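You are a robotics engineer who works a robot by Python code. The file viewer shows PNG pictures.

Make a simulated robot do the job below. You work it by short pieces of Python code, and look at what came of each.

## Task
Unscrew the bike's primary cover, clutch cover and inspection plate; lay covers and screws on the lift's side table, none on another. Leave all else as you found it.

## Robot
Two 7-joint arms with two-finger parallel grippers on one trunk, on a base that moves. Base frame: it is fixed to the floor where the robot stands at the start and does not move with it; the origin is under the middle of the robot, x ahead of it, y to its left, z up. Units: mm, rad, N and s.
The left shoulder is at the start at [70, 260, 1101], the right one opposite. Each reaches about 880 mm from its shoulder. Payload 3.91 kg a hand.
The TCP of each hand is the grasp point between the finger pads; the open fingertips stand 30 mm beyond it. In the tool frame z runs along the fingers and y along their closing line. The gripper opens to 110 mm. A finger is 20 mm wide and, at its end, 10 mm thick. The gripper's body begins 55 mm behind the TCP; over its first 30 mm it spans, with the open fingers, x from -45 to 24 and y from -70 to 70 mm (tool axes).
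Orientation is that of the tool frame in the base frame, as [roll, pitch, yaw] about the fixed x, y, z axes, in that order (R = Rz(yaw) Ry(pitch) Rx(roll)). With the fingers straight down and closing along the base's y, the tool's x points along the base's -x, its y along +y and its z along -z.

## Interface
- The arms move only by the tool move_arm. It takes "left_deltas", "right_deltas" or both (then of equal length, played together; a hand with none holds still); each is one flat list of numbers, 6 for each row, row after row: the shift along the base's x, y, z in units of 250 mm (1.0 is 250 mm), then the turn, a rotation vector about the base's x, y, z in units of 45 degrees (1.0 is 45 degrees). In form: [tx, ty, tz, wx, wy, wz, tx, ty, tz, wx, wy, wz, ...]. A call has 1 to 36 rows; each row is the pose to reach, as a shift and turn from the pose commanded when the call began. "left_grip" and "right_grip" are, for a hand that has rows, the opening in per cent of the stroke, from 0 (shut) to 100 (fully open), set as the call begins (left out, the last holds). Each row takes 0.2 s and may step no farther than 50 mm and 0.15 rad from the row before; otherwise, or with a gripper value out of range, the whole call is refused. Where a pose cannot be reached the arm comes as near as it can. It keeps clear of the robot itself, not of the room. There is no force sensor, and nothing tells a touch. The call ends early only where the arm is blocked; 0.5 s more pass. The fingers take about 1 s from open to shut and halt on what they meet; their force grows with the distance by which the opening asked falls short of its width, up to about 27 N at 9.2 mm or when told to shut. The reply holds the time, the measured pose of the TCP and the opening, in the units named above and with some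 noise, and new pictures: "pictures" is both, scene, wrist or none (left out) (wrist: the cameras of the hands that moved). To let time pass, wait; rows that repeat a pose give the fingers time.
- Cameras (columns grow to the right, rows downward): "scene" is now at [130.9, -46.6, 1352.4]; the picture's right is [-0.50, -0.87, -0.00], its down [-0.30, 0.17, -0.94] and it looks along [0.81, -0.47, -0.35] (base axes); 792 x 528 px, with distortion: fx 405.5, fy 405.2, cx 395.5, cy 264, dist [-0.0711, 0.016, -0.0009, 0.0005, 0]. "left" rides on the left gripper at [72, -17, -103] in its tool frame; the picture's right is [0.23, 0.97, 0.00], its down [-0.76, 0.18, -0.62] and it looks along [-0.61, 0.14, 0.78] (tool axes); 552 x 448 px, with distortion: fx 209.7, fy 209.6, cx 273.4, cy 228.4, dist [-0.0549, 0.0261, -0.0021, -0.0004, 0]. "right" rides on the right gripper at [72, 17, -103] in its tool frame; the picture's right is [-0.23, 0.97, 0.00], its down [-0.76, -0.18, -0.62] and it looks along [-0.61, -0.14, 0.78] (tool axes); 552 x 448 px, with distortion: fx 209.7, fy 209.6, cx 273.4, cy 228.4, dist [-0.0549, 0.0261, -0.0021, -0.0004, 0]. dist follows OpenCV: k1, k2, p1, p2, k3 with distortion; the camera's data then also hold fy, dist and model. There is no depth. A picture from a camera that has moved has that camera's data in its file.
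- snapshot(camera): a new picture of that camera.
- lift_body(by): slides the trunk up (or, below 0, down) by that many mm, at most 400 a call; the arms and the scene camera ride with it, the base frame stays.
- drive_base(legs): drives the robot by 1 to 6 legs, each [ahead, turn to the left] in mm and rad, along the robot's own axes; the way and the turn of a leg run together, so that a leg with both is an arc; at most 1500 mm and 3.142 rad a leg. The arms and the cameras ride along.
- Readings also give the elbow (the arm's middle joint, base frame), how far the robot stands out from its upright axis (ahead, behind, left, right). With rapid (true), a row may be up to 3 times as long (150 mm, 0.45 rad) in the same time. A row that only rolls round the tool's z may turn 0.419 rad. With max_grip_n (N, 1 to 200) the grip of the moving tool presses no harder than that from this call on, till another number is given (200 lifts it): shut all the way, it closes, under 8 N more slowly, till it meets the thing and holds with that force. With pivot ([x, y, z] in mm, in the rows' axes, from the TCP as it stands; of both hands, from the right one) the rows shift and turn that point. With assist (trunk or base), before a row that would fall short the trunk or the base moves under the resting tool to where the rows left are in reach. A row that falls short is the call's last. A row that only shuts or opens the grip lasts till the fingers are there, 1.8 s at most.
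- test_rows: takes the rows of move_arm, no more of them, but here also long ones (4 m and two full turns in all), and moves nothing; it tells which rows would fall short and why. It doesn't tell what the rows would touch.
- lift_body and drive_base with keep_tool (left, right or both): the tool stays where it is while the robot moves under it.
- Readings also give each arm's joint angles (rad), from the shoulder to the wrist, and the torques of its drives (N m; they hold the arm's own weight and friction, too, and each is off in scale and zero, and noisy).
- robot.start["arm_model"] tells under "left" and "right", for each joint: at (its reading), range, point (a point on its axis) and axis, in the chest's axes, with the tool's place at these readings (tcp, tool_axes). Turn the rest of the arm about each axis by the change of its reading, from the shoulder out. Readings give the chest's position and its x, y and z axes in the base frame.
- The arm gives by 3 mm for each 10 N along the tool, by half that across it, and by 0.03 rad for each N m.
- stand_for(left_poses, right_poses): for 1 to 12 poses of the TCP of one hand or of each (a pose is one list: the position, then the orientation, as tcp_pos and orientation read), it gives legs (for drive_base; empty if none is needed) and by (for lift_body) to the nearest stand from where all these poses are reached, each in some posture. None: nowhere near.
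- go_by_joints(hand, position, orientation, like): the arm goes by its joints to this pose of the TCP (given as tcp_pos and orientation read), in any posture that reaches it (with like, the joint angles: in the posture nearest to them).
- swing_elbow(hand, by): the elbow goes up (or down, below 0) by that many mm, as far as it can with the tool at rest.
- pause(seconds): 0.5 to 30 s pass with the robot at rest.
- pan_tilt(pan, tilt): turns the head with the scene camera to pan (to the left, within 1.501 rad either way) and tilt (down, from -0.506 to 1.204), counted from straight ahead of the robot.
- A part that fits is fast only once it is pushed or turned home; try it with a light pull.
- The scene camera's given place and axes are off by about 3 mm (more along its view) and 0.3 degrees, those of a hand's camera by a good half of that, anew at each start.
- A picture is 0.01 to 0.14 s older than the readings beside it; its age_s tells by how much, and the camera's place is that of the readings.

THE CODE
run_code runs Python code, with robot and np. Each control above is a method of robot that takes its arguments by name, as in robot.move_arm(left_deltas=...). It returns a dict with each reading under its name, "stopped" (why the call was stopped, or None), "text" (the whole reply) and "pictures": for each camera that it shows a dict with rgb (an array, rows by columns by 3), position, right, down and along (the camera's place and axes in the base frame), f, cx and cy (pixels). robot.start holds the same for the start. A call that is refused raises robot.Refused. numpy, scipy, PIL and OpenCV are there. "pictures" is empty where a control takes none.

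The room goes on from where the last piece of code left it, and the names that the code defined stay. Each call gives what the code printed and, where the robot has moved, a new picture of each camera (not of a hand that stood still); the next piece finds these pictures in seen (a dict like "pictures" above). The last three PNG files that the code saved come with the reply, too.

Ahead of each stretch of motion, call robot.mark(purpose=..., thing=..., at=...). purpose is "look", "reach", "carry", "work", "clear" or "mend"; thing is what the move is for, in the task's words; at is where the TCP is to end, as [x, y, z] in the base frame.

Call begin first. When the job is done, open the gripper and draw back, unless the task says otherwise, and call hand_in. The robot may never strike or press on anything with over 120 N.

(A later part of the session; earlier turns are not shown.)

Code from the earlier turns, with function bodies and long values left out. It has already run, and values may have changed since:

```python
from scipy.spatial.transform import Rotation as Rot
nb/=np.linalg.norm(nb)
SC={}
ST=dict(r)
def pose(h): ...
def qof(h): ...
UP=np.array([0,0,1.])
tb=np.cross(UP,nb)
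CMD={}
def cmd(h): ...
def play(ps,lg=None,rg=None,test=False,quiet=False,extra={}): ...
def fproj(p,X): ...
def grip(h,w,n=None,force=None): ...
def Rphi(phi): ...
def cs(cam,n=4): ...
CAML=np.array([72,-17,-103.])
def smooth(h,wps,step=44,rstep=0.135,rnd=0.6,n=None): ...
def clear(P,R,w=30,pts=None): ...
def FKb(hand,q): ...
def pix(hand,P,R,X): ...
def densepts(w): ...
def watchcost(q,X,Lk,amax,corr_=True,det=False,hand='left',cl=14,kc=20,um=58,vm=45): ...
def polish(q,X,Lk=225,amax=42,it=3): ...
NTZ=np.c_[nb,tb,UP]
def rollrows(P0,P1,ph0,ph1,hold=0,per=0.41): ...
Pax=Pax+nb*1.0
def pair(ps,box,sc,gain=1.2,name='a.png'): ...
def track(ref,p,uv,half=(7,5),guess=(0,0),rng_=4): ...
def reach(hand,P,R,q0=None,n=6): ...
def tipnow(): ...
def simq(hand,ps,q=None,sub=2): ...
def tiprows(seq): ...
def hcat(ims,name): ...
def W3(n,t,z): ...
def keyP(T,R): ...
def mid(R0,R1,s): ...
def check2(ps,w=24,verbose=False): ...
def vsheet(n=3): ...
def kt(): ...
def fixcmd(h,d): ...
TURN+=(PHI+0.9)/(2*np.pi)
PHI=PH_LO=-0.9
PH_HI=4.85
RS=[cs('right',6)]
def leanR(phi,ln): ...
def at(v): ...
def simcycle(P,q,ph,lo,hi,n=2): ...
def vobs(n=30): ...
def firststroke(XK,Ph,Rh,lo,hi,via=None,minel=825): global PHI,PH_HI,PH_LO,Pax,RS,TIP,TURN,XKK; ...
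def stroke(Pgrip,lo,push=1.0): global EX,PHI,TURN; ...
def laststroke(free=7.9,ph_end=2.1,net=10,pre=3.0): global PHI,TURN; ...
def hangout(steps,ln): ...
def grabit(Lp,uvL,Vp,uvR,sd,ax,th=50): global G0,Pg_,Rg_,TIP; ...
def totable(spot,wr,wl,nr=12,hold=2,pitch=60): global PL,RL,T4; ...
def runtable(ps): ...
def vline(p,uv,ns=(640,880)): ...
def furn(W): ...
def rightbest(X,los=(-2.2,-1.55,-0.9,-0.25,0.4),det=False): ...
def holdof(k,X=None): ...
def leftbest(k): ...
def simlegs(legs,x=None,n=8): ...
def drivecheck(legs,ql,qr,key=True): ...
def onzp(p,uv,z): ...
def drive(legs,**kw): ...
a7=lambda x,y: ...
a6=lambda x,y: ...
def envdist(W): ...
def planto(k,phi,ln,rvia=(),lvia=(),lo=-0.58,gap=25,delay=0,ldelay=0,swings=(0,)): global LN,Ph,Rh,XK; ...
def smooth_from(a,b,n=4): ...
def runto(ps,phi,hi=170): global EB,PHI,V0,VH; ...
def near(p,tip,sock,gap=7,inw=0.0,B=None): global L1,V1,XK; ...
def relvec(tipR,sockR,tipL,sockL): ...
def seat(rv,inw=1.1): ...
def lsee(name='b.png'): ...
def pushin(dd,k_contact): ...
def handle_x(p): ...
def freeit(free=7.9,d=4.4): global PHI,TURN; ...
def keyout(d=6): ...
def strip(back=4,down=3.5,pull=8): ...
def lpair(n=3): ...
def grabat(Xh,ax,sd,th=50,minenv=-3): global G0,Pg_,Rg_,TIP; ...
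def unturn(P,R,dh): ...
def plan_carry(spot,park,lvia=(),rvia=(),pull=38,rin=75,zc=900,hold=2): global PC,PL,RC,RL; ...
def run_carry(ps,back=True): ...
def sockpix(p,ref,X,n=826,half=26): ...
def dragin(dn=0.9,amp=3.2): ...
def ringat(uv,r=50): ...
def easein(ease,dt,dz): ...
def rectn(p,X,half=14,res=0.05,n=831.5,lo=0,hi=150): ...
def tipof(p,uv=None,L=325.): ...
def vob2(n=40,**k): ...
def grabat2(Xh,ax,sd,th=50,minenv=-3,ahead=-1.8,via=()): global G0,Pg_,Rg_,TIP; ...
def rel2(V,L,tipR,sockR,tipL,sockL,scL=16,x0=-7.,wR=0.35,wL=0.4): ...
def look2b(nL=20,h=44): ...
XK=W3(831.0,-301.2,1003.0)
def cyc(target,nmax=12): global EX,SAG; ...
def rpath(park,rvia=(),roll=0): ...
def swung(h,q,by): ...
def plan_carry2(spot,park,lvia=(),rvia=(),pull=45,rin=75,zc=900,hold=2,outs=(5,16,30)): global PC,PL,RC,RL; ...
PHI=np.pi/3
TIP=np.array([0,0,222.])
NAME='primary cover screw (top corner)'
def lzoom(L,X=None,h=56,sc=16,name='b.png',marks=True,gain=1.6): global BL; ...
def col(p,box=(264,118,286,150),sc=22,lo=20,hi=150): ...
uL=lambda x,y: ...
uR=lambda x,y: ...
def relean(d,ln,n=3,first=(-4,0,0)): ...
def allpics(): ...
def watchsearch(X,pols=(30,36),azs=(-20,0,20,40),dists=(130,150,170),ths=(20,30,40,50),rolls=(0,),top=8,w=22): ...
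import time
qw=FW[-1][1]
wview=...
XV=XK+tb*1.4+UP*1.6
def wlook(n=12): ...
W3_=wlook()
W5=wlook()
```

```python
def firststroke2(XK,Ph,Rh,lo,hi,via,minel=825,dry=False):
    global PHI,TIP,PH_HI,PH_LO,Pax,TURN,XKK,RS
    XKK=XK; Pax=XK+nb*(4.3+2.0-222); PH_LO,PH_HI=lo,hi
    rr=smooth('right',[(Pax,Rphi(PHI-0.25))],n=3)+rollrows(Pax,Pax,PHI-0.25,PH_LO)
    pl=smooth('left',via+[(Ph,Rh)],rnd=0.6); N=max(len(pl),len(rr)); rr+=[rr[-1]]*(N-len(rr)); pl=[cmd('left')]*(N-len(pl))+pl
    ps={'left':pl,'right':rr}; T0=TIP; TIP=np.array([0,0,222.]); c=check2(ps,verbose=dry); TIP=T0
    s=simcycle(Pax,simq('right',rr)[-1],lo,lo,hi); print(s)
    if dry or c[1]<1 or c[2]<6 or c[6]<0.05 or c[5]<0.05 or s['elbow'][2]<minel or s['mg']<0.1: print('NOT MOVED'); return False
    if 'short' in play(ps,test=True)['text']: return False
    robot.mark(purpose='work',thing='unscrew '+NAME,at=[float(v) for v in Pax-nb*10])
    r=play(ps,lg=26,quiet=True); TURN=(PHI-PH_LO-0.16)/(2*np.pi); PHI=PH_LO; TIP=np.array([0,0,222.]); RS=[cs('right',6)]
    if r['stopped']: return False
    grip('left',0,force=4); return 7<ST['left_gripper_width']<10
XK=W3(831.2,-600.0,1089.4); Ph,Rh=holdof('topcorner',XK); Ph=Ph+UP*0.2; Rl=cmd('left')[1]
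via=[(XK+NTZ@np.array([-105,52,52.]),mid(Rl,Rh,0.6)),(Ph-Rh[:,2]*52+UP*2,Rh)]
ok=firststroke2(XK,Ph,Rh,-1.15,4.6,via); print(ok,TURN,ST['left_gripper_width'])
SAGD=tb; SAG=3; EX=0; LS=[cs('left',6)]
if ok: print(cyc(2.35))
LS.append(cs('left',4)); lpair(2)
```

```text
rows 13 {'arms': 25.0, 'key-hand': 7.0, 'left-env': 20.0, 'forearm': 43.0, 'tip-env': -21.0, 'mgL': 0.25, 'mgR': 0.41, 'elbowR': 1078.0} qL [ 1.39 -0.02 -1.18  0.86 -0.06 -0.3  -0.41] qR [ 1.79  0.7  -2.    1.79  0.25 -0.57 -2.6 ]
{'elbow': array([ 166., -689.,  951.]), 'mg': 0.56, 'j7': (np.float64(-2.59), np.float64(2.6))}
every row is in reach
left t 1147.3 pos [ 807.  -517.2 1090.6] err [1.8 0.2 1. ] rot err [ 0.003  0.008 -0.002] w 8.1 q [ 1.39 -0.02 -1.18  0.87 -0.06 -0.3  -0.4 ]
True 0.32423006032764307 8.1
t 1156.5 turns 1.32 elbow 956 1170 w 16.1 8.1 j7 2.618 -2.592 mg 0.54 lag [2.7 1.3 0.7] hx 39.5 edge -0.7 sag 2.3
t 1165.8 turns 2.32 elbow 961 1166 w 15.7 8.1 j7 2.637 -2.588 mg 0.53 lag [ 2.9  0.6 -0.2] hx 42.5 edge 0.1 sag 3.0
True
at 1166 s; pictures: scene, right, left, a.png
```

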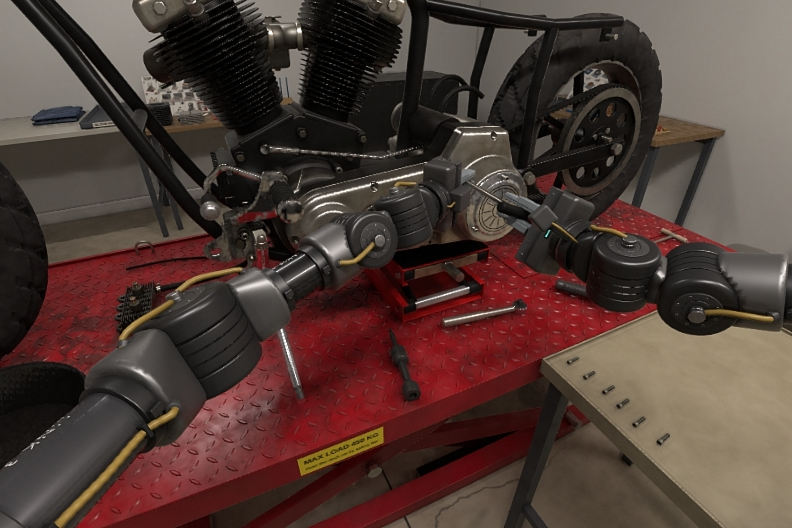

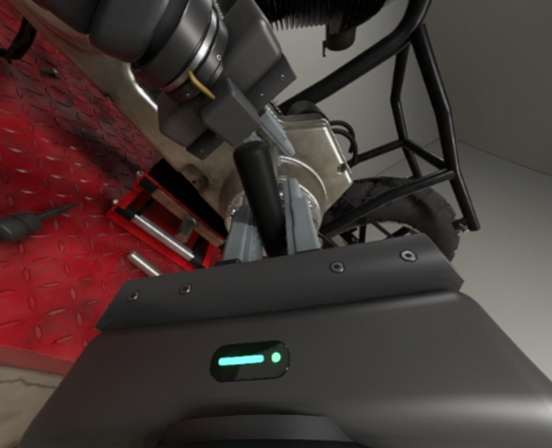

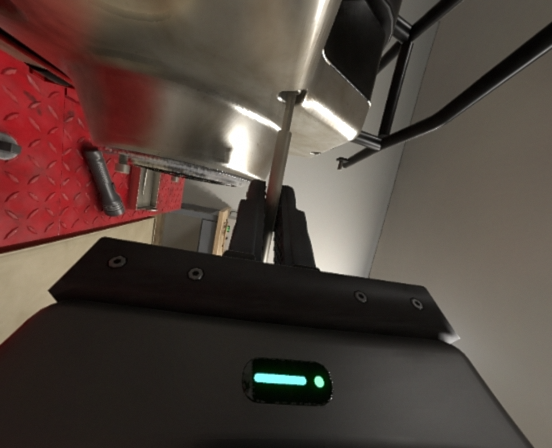

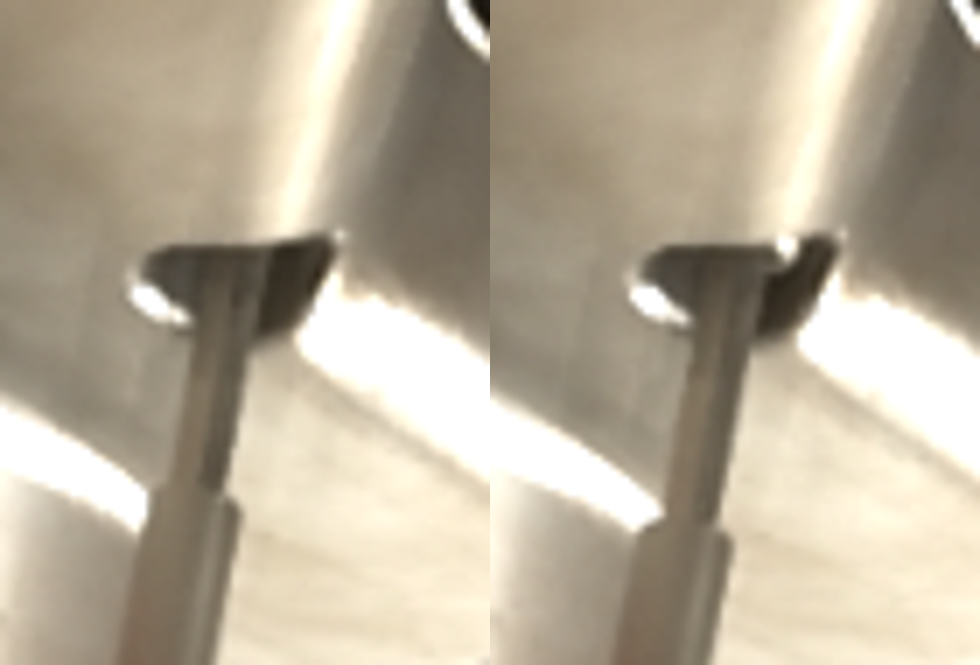

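```python
Pax=Pax-nb*0.7
print(cyc(7.33)); LS.append(cs('left',10)); u,v=fproj(LS[0],XKK)[0]; BL=(int(u)-25,int(v)-10); pair([LS[0],LS[-1]],(BL[0],BL[1],BL[0]+50,BL[1]+75),12,gain=1.3); print(BL)
```

```text
t 1174.9 turns 3.32 elbow 967 1174 w 16.0 8.2 j7 2.658 -2.576 mg 0.51 lag [ 2.3 -0.6 -0.4] hx 43.75 edge 0.2 sag 4.2
t 1184.2 turns 4.32 elbow 969 1175 w 16.3 8.4 j7 2.676 -2.567 mg 0.5 lag [2.4 0.5 0.9] hx 44.25 edge 0.2 sag 5.7
t 1193.8 turns 5.32 elbow 974 1176 w 15.8 8.1 j7 2.677 -2.573 mg 0.48 lag [1.9 0.1 0. ] hx 40.25 edge 0.1 sag 5.4
t 1203.9 turns 6.32 elbow 975 1180 w 15.9 8.4 j7 2.691 -2.578 mg 0.49 lag [ 3.  -1.4 -1.4] hx 38.5 edge 0.4 sag 4.2
t 1213.5 turns 7.32 elbow 981 1182 w 16.1 8.4 j7 2.705 -2.555 mg 0.46 lag [ 2.8 -1.2 -1.3] hx 42.0 edge 0.1 sag 4.7
True
(267, 74)
at 1214 s; pictures: scene, right, a.png
```

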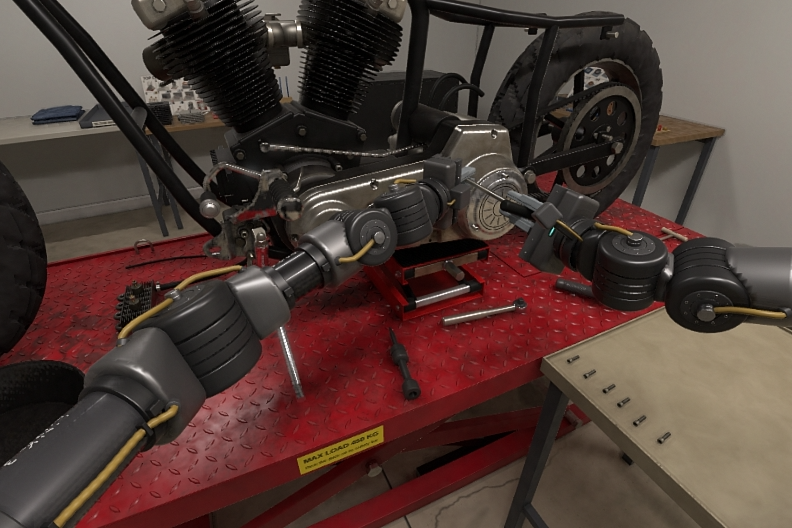

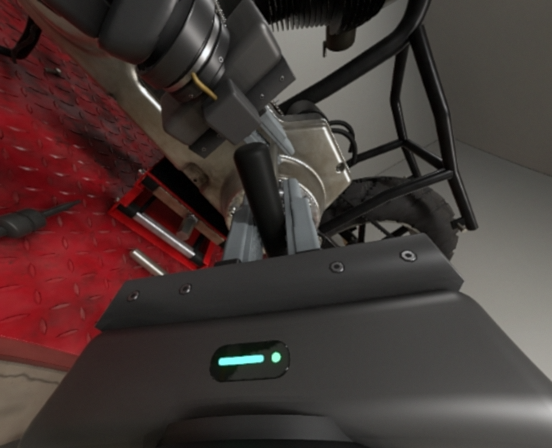

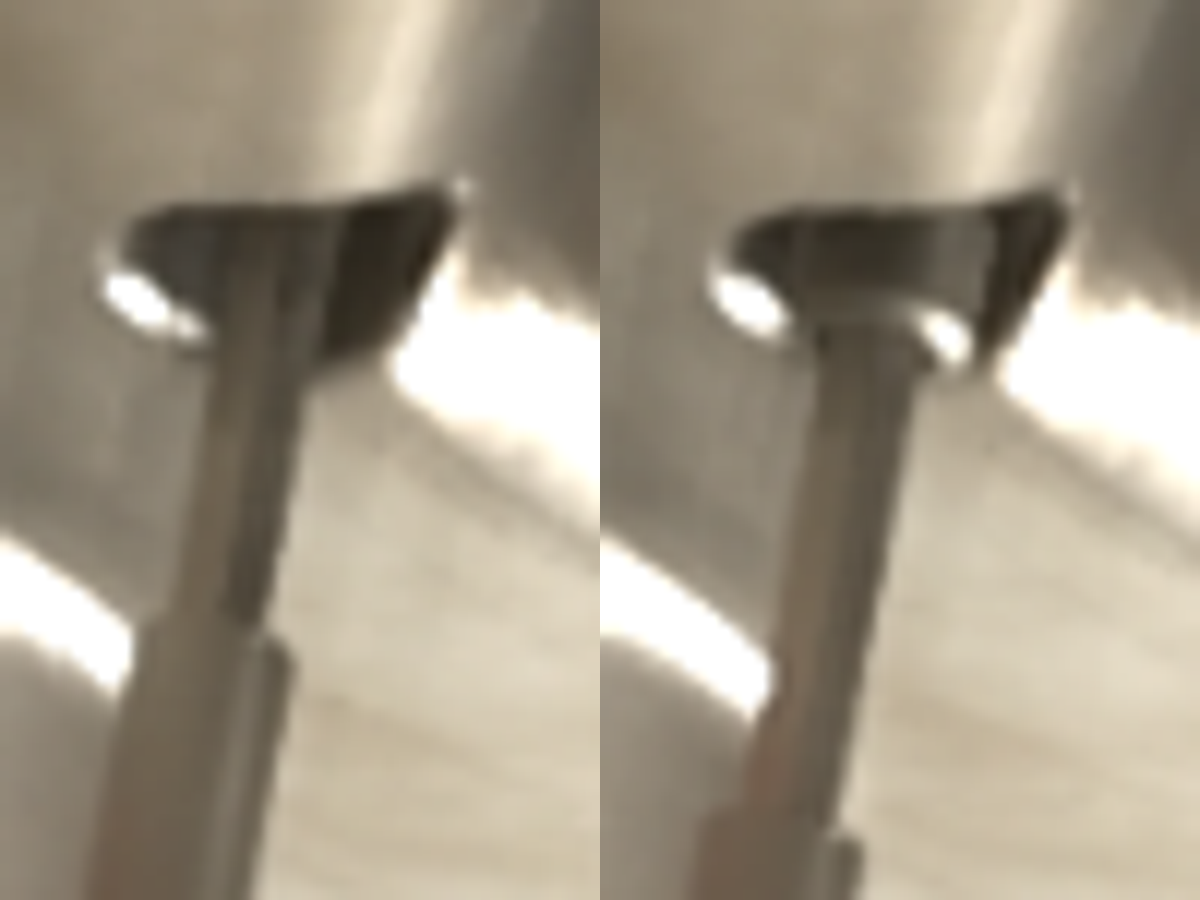

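```python
XTC=XK-nb*(7.32*1.27); LTC=LS[-1]
XM=W3(831.0,SC['topmid']@tb+0.5,SC['topmid'][2]+1.5); t0=time.time(); FW=[]
Phm,Rhm=holdof('topmid',XM); qh=reach('left',Phm,Rhm,qof('left')); print(qh.round(2))
for q0 in(qh+[0,0,0,0,0,0,1.0],qh+[0,0,0,0,0,0,1.6],qh+[0,0,0,0,0,0,-1.2],qh+[0,0,0,0,0,0,-1.8],qw,qh):
    q_=polish(np.array(q0),XM,225,40,it=3); FW.append((watchcost(q_,XM,225,40),q_))
for c_,q_ in FW: P_,R_,_=FKb('left',q_); print(round(c_,2),q_.round(2),watchcost(q_,XM,225,40,det=True),((P_-XM)@NTZ).round(),'cam',((P_+R_@CAML-XM)@NTZ).round(),'turn',round(np.degrees(Rot.from_matrix(R_@Rhm.T).magnitude())))
```

```text
[ 1.18  0.4  -1.14  1.46  0.1  -0.26 -0.38]
0.48 [ 1.17  0.22 -0.78  1.4  -0.05 -0.41  0.85] {'mmpx': array([0.21, 0.42]), 'uv': (484, 45), 'ang': 23, 'env': 17, 'key': 22, 'hand': 25, 'mg': np.float64(0.62), 'P': array([ 802., -386., 1170.]), 'z': array([ 0.59, -0.77,  0.25]), 'x': array([ 0.16, -0.19, -0.97]), 'elbow': array([578.,  13., 981.]), 'pen': 0.0} [-70.  -8.  91.] cam [-127.   53.   -4.] turn 83
0.5 [ 1.3   0.34 -1.13  1.42  0.2  -0.39  1.19] {'mmpx': array([0.21, 0.43]), 'uv': (492, 45), 'ang': 23, 'env': 14, 'key': 23, 'hand': 33, 'mg': np.float64(0.75), 'P': array([ 802., -373., 1175.]), 'z': array([ 0.59, -0.75,  0.32]), 'x': array([ 0.1 , -0.32, -0.94]), 'elbow': array([ 596.,   48., 1022.]), 'pen': 0.0} [-69.   5.  97.] cam [-131.   55.   -2.] turn 90
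1.73 [ 1.15  0.35 -1.09  1.63  0.39 -0.44 -1.21] {'mmpx': array([0.43, 0.9 ]), 'uv': (58, 104), 'ang': 54, 'env': 17, 'key': 31, 'hand': 25, 'mg': np.float64(0.75), 'P': array([ 746., -357., 1165.]), 'z': array([ 0.57, -0.71,  0.42]), 'x': array([0.56, 0.7 , 0.43]), 'elbow': array([582.,  57., 972.]), 'pen': np.float64(13.93)} [-123.   27.   86.] cam [-118.  151.   61.] turn 39
2.8 [ 1.22  0.41 -1.15  1.5   0.16 -0.34 -2.19] {'mmpx': array([0.9 , 1.29]), 'uv': (195, 230), 'ang': 48, 'env': 14, 'key': 20, 'hand': 14, 'mg': np.float64(0.81), 'P': array([ 786., -364., 1116.]), 'z': array([ 0.54, -0.81,  0.25]), 'x': array([-0.26,  0.13,  0.96]), 'elbow': array([591.,  76., 994.]), 'pen': np.float64(24.85)} [-84.  16.  37.] cam [-134.  124.   83.] turn 104
2.73 [ 1.46 -0.04 -0.8   0.55 -0.15 -0.12  0.58] {'mmpx': array([0.04, 0.08]), 'uv': (492, 79), 'ang': 14, 'env': -20, 'key': 2, 'hand': 72, 'mg': np.float64(0.36), 'P': array([ 908., -442., 1157.]), 'z': array([ 0.67, -0.74,  0.08]), 'x': array([ 0.25,  0.12, -0.96]), 'elbow': array([ 564.,  -87., 1087.]), 'pen': np.float64(52.77)} [ 30. -74.  79.] cam [-26.   6.  -3.] turn 69
1.44 [ 0.96  0.42 -1.07  1.67  0.08 -0.26 -0.14] {'mmpx': array([0.47, 0.72]), 'uv': (492, 45), 'ang': 52, 'env': 76, 'key': 44, 'hand': 25, 'mg': np.float64(0.82), 'P': array([ 703., -371., 1012.]), 'z': array([ 0.39, -0.91,  0.17]), 'x': array([ 0.85,  0.28, -0.45]), 'elbow': array([556.,  96., 916.]), 'pen': np.float64(11.63)} [-168.   17.  -67.] cam [-142.  123. -131.] turn 24
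at 1214 s; pictures: none, as the robot has not moved
```

```python
qw2=FW[0][1]; Pw_,Rw_,_=FKb('left',qw2); Pw_=Pw_+tb*8+UP*2; print(clear(Pw_,Rw_,pts=densepts(24)),pix('left',Pw_,Rw_,XM[None]))
Pl,Rl=cmd('left'); Pr,Rr=cmd('right'); LN=np.array([-3.,0]); R1=leanR(0,LN)
pl=[(Pl,Rl)]*2+smooth('left',[(Pl-Rl[:,2]*45,Rl),(W3(728,-505,1135),mid(Rl,Rw_,0.5)),(Pw_,Rw_)],rnd=0.8)
rr=[(Pr,Rr)]*2+[(Pr-nb*d,Rr) for d in(4,12,22)]; CMD['right']=rr[-1]
rr+=smooth('right',[keyP(XTC-nb*30+tb*15,mid(Rr,R1,0.4)),keyP(XM-nb*40-tb*40,R1),keyP(XM-nb*16,R1)],rnd=0.8,n=14); CMD['right']=(Pr,Rr)
N=max(len(pl),len(rr)); rr+=[rr[-1]]*(N-len(rr)); pl+=[pl[-1]]*(N-len(pl)); ps={'left':pl,'right':rr}; c=check2(ps,verbose=True)
q_=simq('right',rr+smooth_from(rr[-1],(XM-nb*216,Rphi(0))))[-1]
for lo in(-1.5,-1.15,-0.8): print(lo,simcycle(XM-nb*216,q_,0,lo,lo+5.75))
```

```text
(20.5, 'peg') [[471.255  31.326]]
rows 19 {'arms': 46.0, 'key-hand': 7.0, 'left-env': 20.0, 'forearm': 15.0, 'tip-env': -13.0, 'mgL': 0.38, 'mgR': 0.4, 'elbowR': 1139.0} qL [ 1.06  0.11 -0.5   1.42 -0.2  -0.44  0.65] qR [ 1.7   0.56 -1.89  2.02  0.28 -0.9  -1.59]
[[  46.     7.4   19.7   63.7  -12.8    0.4    0.4 1178.1]
 [  46.     7.4   19.7   63.7  -12.8    0.4    0.4 1178.1]
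 [  57.     6.6   44.3   58.6   -8.8    0.5    0.4 1178.1]
 [  68.    15.6   46.9   56.3   -0.8    0.5    0.4 1178.1]
 [  75.    21.4   47.8   53.2    9.2    0.5    0.4 1177.9]
 [  76.    24.5   49.4   50.7   12.     0.6    0.5 1176. ]
 [  78.    30.9   50.4   49.    14.8    0.6    0.5 1174. ]
 [  81.    39.7   49.    48.2   17.6    0.6    0.5 1171.9]
 [  85.    48.    50.1   46.4   20.6    0.6    0.5 1169.8]
 [  88.    53.2   51.3   41.3   22.9    0.6    0.5 1167.4]
 [  91.    56.9   46.7   34.9   24.1    0.6    0.5 1164.6]
 [  91.    60.2   40.5   29.    24.3    0.6    0.5 1161.2]
 [  92.    65.    34.6   24.2   24.4    0.5    0.5 1157.5]
 [  95.    71.3   29.9   20.2   24.6    0.5    0.5 1153.6]
 [  98.    75.5   24.7   17.1   24.7    0.5    0.5 1149.4]
 [ 103.    77.8   20.5   14.8   24.8    0.5    0.5 1144.9]
 [  94.    68.4   20.5   14.8   21.8    0.5    0.5 1141.4]
 [  80.    58.5   20.5   14.8   14.6    0.5    0.5 1139.2]
 [  61.    37.8   20.5   14.8    1.     0.5    0.5 1139.5]]
-1.5 {'elbow': array([ 229., -563.,  865.]), 'mg': 0.22, 'j7': (np.float64(-2.72), np.float64(1.82))}
-1.15 {'elbow': array([ 233., -533.,  850.]), 'mg': 0.33, 'j7': (np.float64(-2.46), np.float64(2.08))}
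-0.8 {'elbow': array([ 238., -500.,  839.]), 'mg': 0.38, 'j7': (np.float64(-2.19), np.float64(2.34))}
at 1214 s; pictures: none, as the robot has not moved
```

```python
Pw_=FKb('left',qw2)[0]+tb*6; print(clear(Pw_,Rw_,pts=densepts(24)),pix('left',Pw_,Rw_,XM[None]))
pl=[(Pl,Rl)]*2+smooth('left',[(Pl-Rl[:,2]*45,Rl),(W3(728,-505,1135),mid(Rl,Rw_,0.5)),(Pw_,Rw_)],rnd=0.8); pl+=[pl[-1]]*(len(rr)-len(pl)); ps={'left':pl,'right':rr}; c=check2(ps)
if c[2]>14 and c[3]>10 and 'short' not in play(ps,test=True)['text']:
    NAME='primary cover screw (top middle)'; XK=XM
    robot.mark(purpose='reach',thing=NAME+' with the key',at=[float(v) for v in XK-nb*216]); play(ps,lg=24); PHI=0.
    W0=cs('left',15); V0=cs('right',30); print(fproj(W0,XK),((kt()-XK)@NTZ).round(1))
    hcat([wview(W0,XK,half=12,res=0.035),col(V0,box=(262,114,288,146),sc=22)],'a.png')
```

```text
(20.1, 'peg') [[470.281  40.133]]
rows 19 {'arms': 46.0, 'key-hand': 7.0, 'left-env': 20.0, 'forearm': 14.0, 'tip-env': -13.0, 'mgL': 0.38, 'mgR': 0.4, 'elbowR': 1139.0} qL [ 1.06  0.11 -0.51  1.41 -0.2  -0.43  0.64] qR [ 1.7   0.56 -1.89  2.02  0.28 -0.9  -1.59]
every row is in reach
left t 1219.1 pos [ 803.3 -378.9 1171.2] err [1.7 1.4 1.3] rot err [ 0.    -0.002 -0.003] w 24.3 q [ 1.06  0.1  -0.5   1.41 -0.21 -0.43  0.64]
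right t 1219.1 pos [ 634.2 -404.1 1079.7] err [-1.5  2.1  1.1] rot err [-0.002  0.003 -0.003] w 16.1 q [ 1.69  0.56 -1.87  2.03  0.26 -0.91 -1.59]
[[468.709  28.886]] [-17.3   1.6   0.4]
at 1219 s; pictures: scene, right, left, a.png
```

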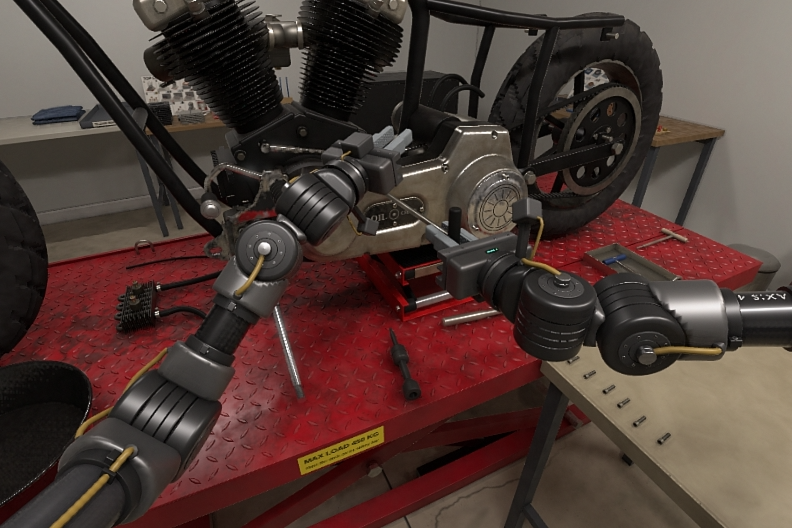

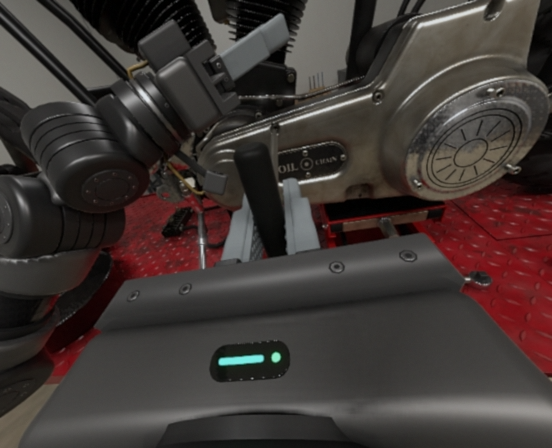

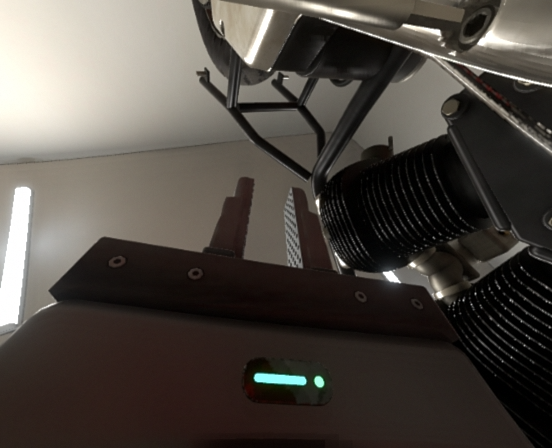

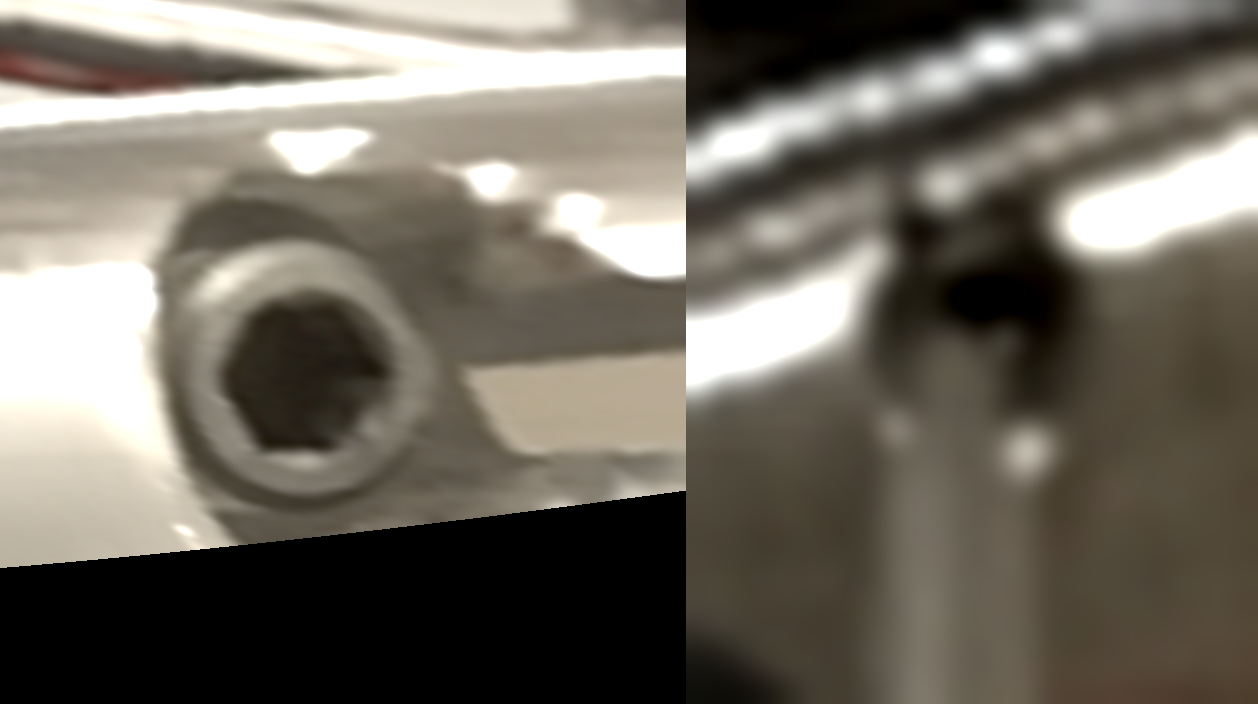

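```python
XV=XK+tb*1.3-UP*1.0; WH=[wview(W0,XV,half=7.5,res=0.025)]
d=np.array([14.5,-1.0,0.15]); tiprows([(d*[0.45,0.8,0.8],0),(d*[0.85,1,1],0),(d,0)]); W1=wlook()
```

```text
kin n -1.6 cmd n -1.5
at 1220 s; pictures: scene, right, a.png
```

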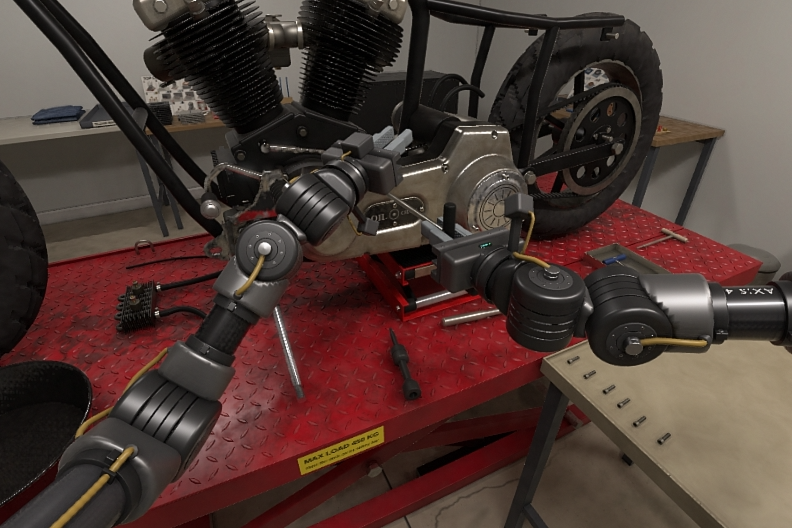

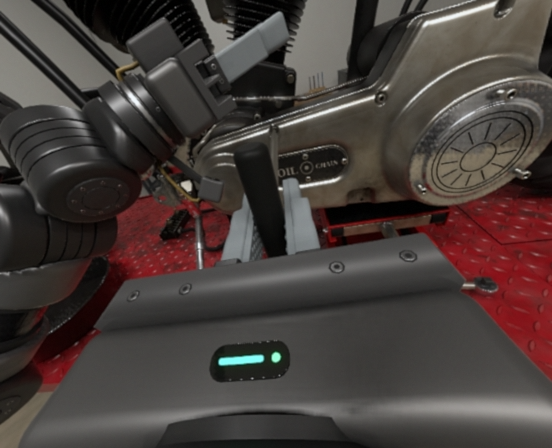

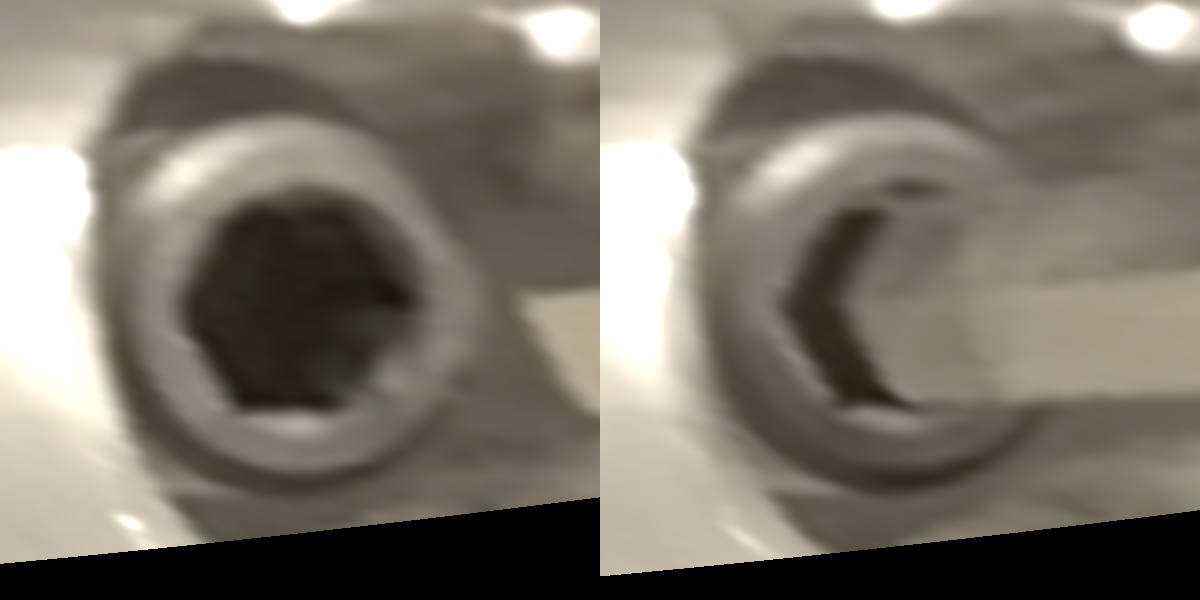

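```python
robot.mark(purpose='work',thing='seat the key in the '+NAME,at=[float(v) for v in XK-nb*218])
tiprows([([1.5,0.15,0.05],0),([2.6,0.2,0.05],0),([3.4,0.2,0.05],0)]); W2=wlook()
```

```text
kin n 1.1 cmd n 1.9
at 1221 s; pictures: scene, right, a.png
```

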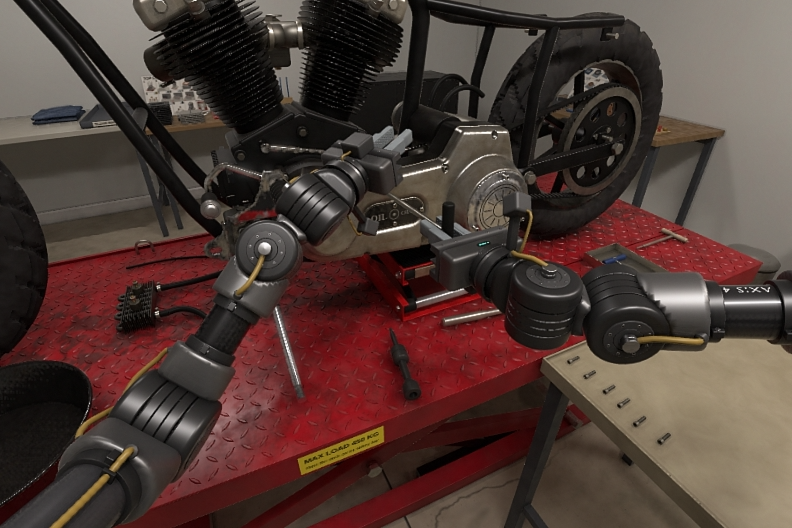

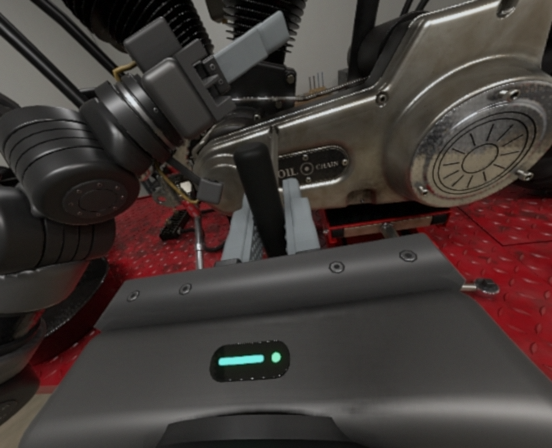

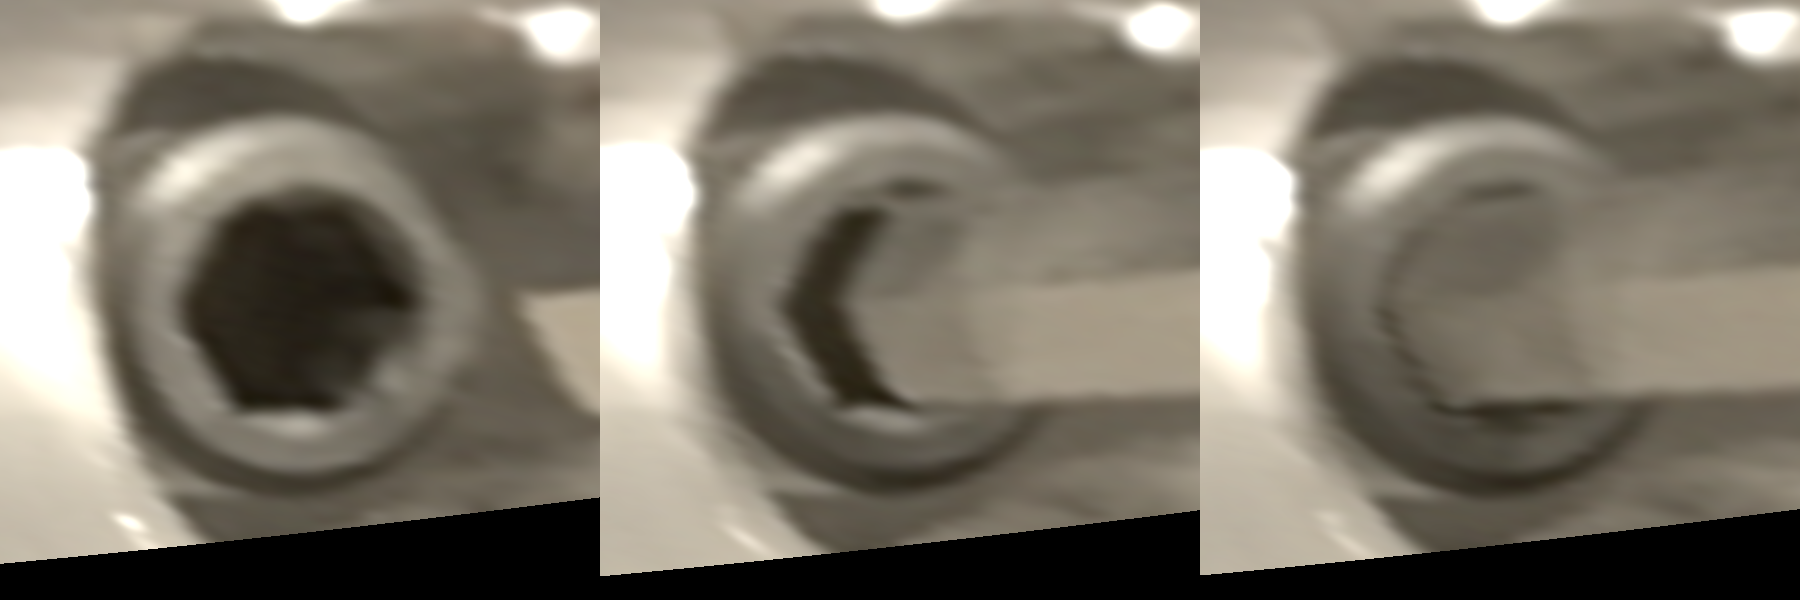

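```python
tiprows([([1.8,0,0],0),([3.4,0,0],0)]); W3_=wlook(); pair([W2,W3_],(370,0,520,70),6,gain=1.5,name='b.png'); print(((tipnow()-XK)@NTZ).round(1),((kt()-XK)@NTZ).round(1))
for h in('right','left'):
    P,R=cmd(h); Pq,Rq=pose(h); print(((P-Pq)@NTZ).round(2),(Rot.from_matrix(R@Rq.T).as_rotvec()@NTZ).round(4))
```

```text
kin n 4.6 cmd n 5.3
[ 5.3 -0.8  0.2] [ 4.6 -0.4 -0.4]
[ 0.72 -0.85 -0.54] [ 0.003 -0.005  0.002]
[-1.99 -0.96 -1.  ] [-0.     0.002  0.003]
at 1222 s; pictures: scene, right, a.png, b.png
```

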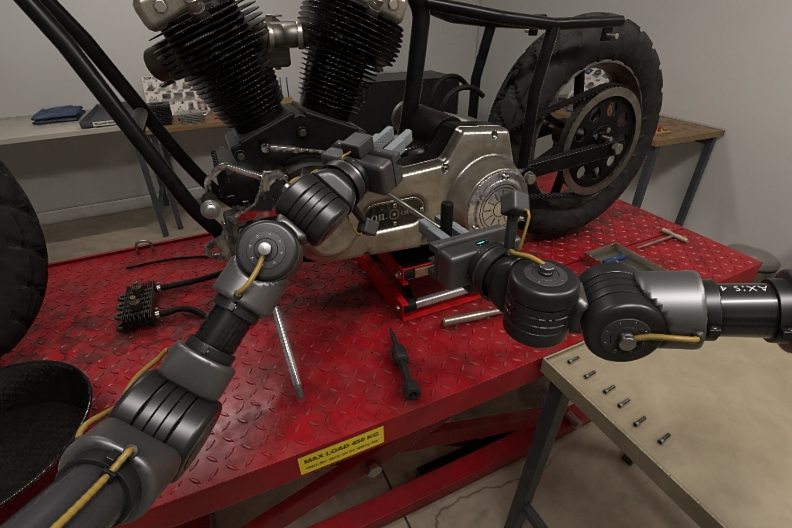

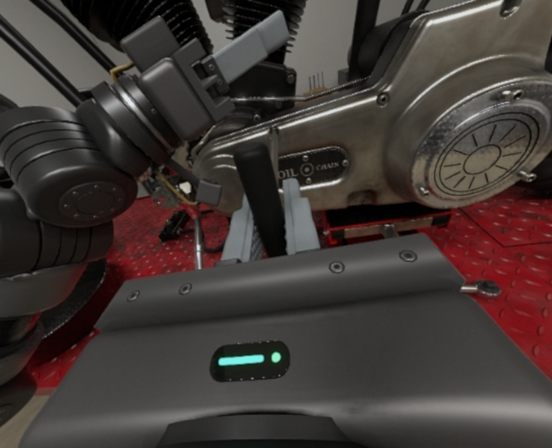

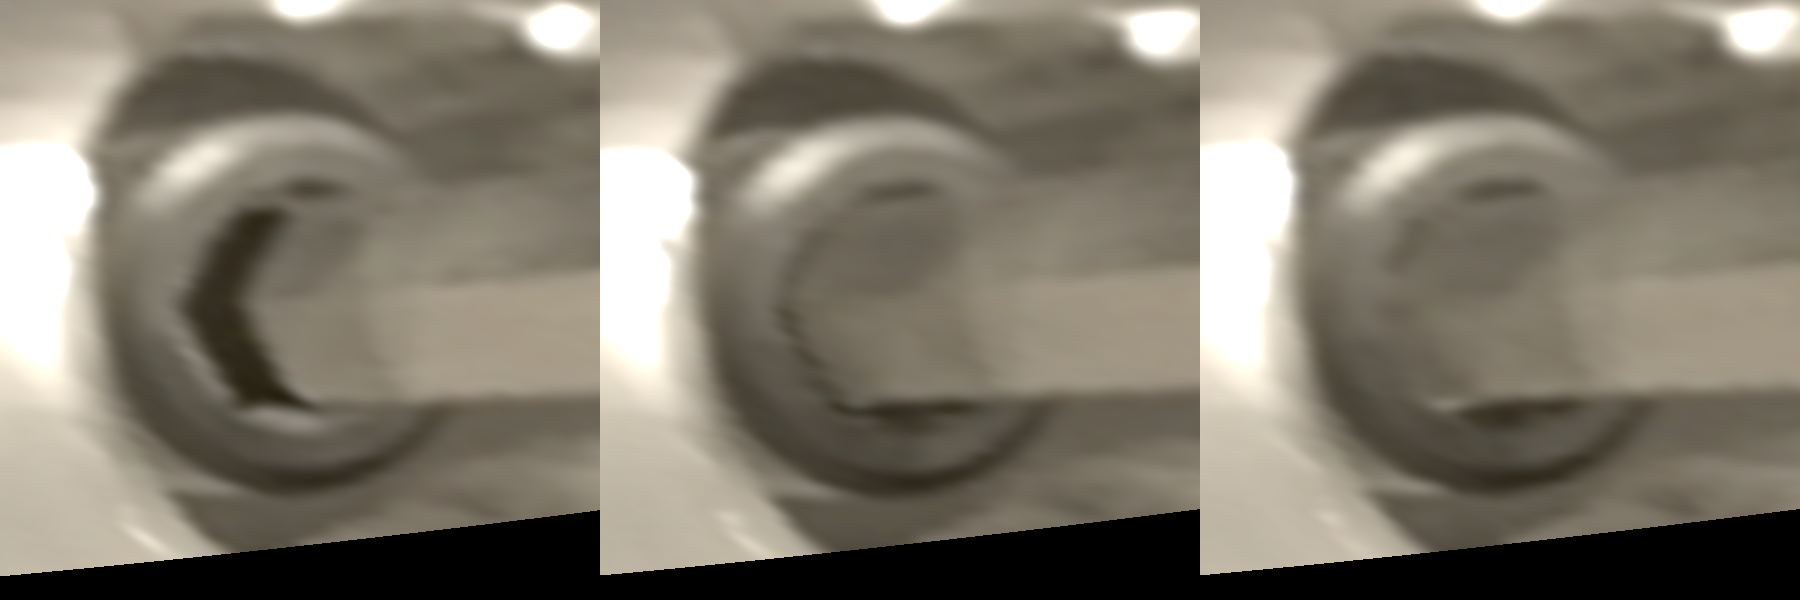

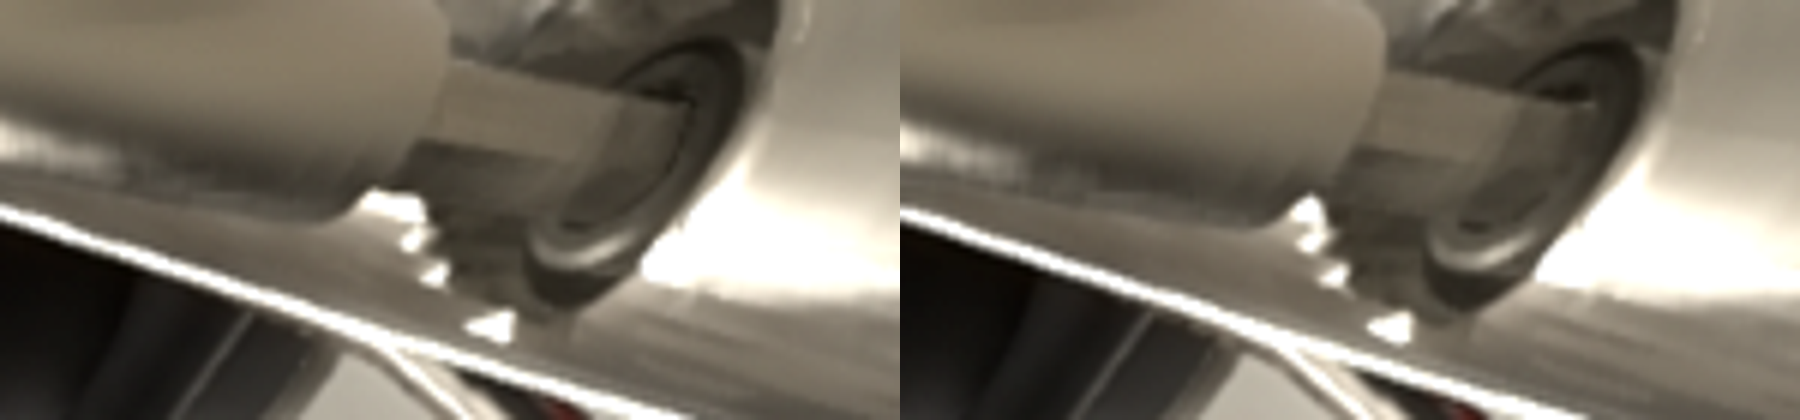

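```python
fixcmd('right',[0,0.5,0.3]); fixcmd('left',[1.6,0.9,0.9])
XK=W3(831.0,XV@tb-0.6,XV[2]); XKK=XK; PH_LO,PH_HI=-1.15,4.6; Pax=XK+nb*(4.3+2.0-222); Wa=cs('left',25)
rr=smooth('right',[(Pax,Rphi(PHI-0.25))],n=2)+rollrows(Pax,Pax,PHI-0.25,PH_LO); print(check2({'right':rr}))
robot.mark(purpose='work',thing='unscrew '+NAME,at=[float(v) for v in Pax-nb*10])
r=play({'right':rr},quiet=True); TURN=(PHI-PH_LO-0.16)/(2*np.pi); PHI=PH_LO; TIP=np.array([0,0,222.]); RS=[cs('right',6)]
Wb=cs('left',25); pair([Wa,Wb],(400,0,552,130),6,gain=1.5,name='a.png')
print('cover',track(Wa,Wb,(510,45),half=(25,20)),'engine',track(Wa,Wb,(455,105),half=(18,18)),track(Wa,Wb,(400,190),half=(25,25)))
```

```text
rows 5 {'arms': 38.0, 'key-hand': 30.0, 'left-env': 19.0, 'forearm': 12.0, 'tip-env': -21.0, 'mgL': 0.51, 'mgR': 0.36, 'elbowR': 1144.0} qL [ 1.06  0.1  -0.5   1.41 -0.21 -0.42  0.64] qR [ 1.91  0.39 -2.21  1.95  0.39 -1.   -2.5 ]
[  38.      29.943   19.1     12.413  -21.337    0.506    0.359 1144.086]
cover (array([ 1.465, -1.765]), np.float32(0.0049212067)) engine (array([ 0.53 , -0.686]), np.float32(0.005001478)) (array([0.539, 0.293]), np.float32(0.23074614))
at 1223 s; pictures: scene, right, a.png
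```

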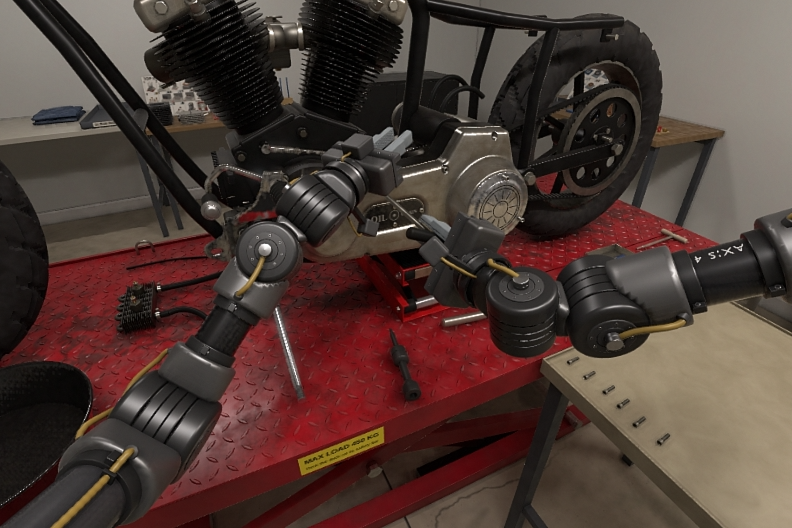

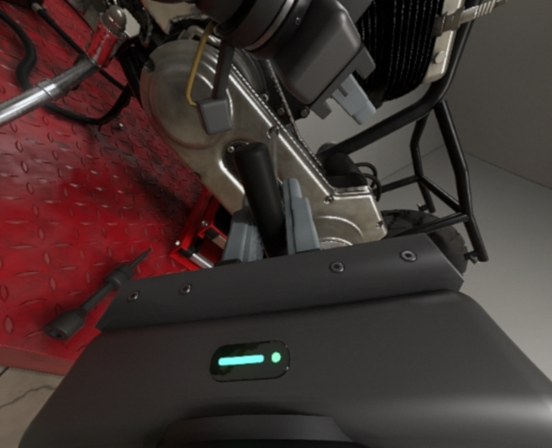

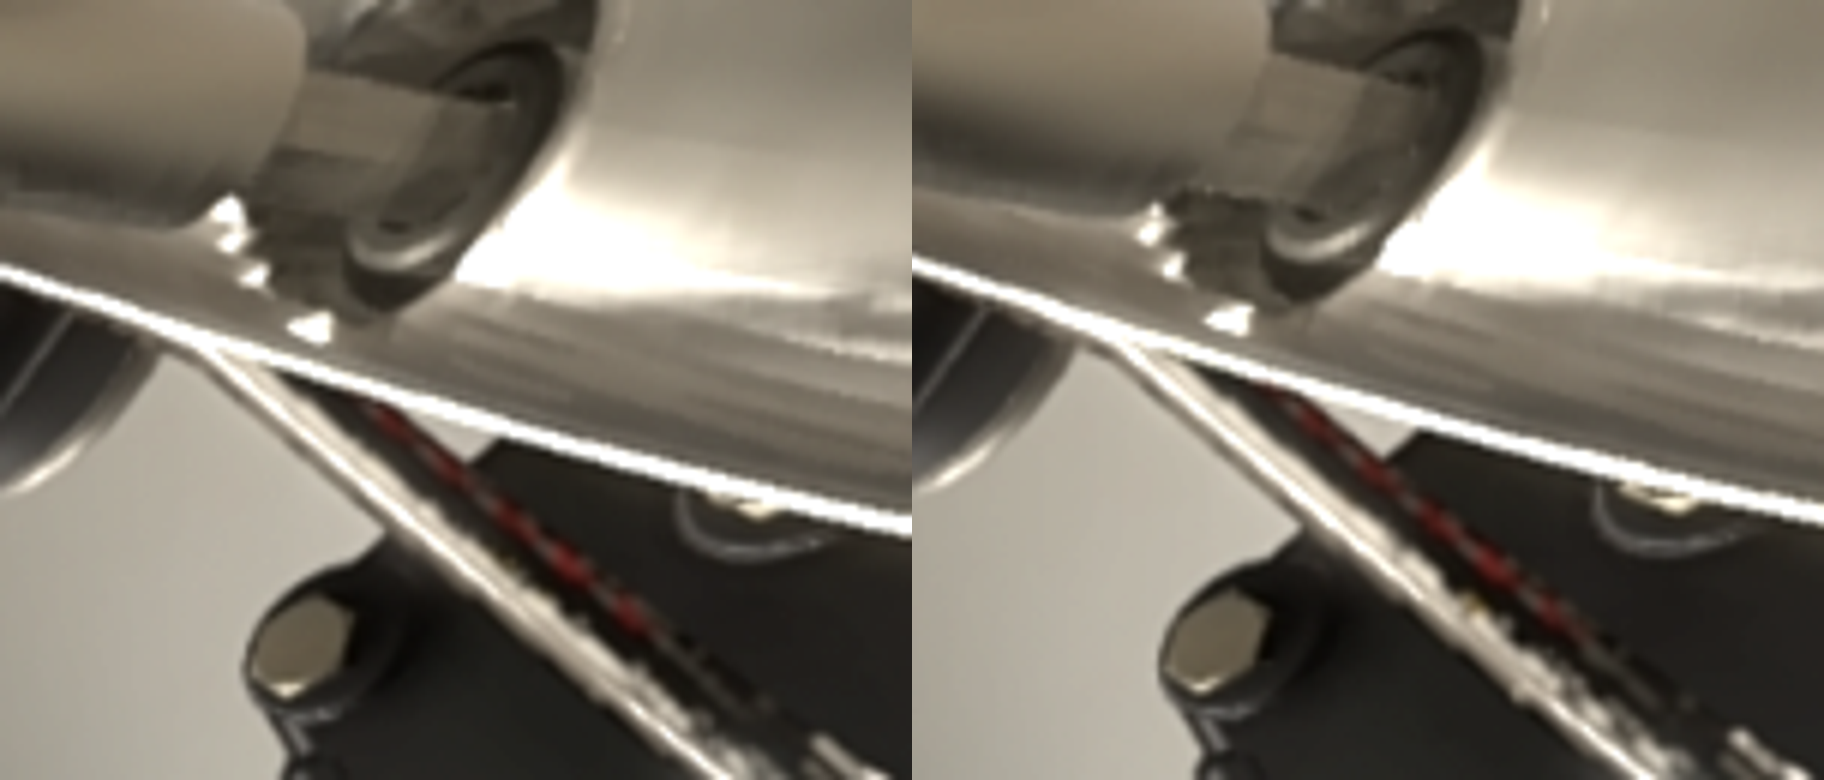

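```python
Ph,Rh=holdof('topmid',XK); Ph=Ph+UP*0.4; Pl,Rl=cmd('left'); print(((Ph-XK)@NTZ).round())
for v1,s1,bk in(([-105,48,55],0.55,45),([-112,42,58],0.6,42),([-118,40,50],0.6,42),([-112,45,45],0.7,42)):
    pl=smooth('left',[(XK+NTZ@np.array(v1,float),mid(Rl,Rh,s1)),(Ph-Rh[:,2]*bk-nb*8+UP*2,Rh),(Ph,Rh)],rnd=0.6); ps={'left':pl}; c=check2(ps,w=26)
```

```text
[-88.   7.  -1.]
rows 13 {'arms': 30.0, 'key-hand': 4.0, 'left-env': 9.0, 'forearm': 14.0, 'tip-env': -20.0, 'mgL': 0.54, 'mgR': 0.34, 'elbowR': 1219.0} qL [ 1.08  0.35 -0.94  1.46 -0.02 -0.25 -0.51] qR [ 1.93  0.38 -2.22  1.96  0.39 -1.01 -2.48]
rows 13 {'arms': 26.0, 'key-hand': 1.0, 'left-env': 11.0, 'forearm': 15.0, 'tip-env': -20.0, 'mgL': 0.54, 'mgR': 0.34, 'elbowR': 1219.0} qL [ 1.08  0.35 -0.95  1.46 -0.01 -0.25 -0.5 ] qR [ 1.93  0.38 -2.22  1.96  0.39 -1.01 -2.48]
rows 13 {'arms': 22.0, 'key-hand': -1.0, 'left-env': 11.0, 'forearm': 15.0, 'tip-env': -20.0, 'mgL': 0.54, 'mgR': 0.34, 'elbowR': 1219.0} qL [ 1.08  0.35 -0.95  1.46 -0.01 -0.25 -0.5 ] qR [ 1.93  0.38 -2.22  1.96  0.39 -1.01 -2.48]
rows 13 {'arms': 25.0, 'key-hand': 3.0, 'left-env': 11.0, 'forearm': 14.0, 'tip-env': -20.0, 'mgL': 0.54, 'mgR': 0.34, 'elbowR': 1219.0} qL [ 1.08  0.35 -0.96  1.46 -0.01 -0.25 -0.5 ] qR [ 1.93  0.38 -2.22  1.96  0.39 -1.01 -2.48]
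at 1223 s; pictures: none, as the robot has not moved
```

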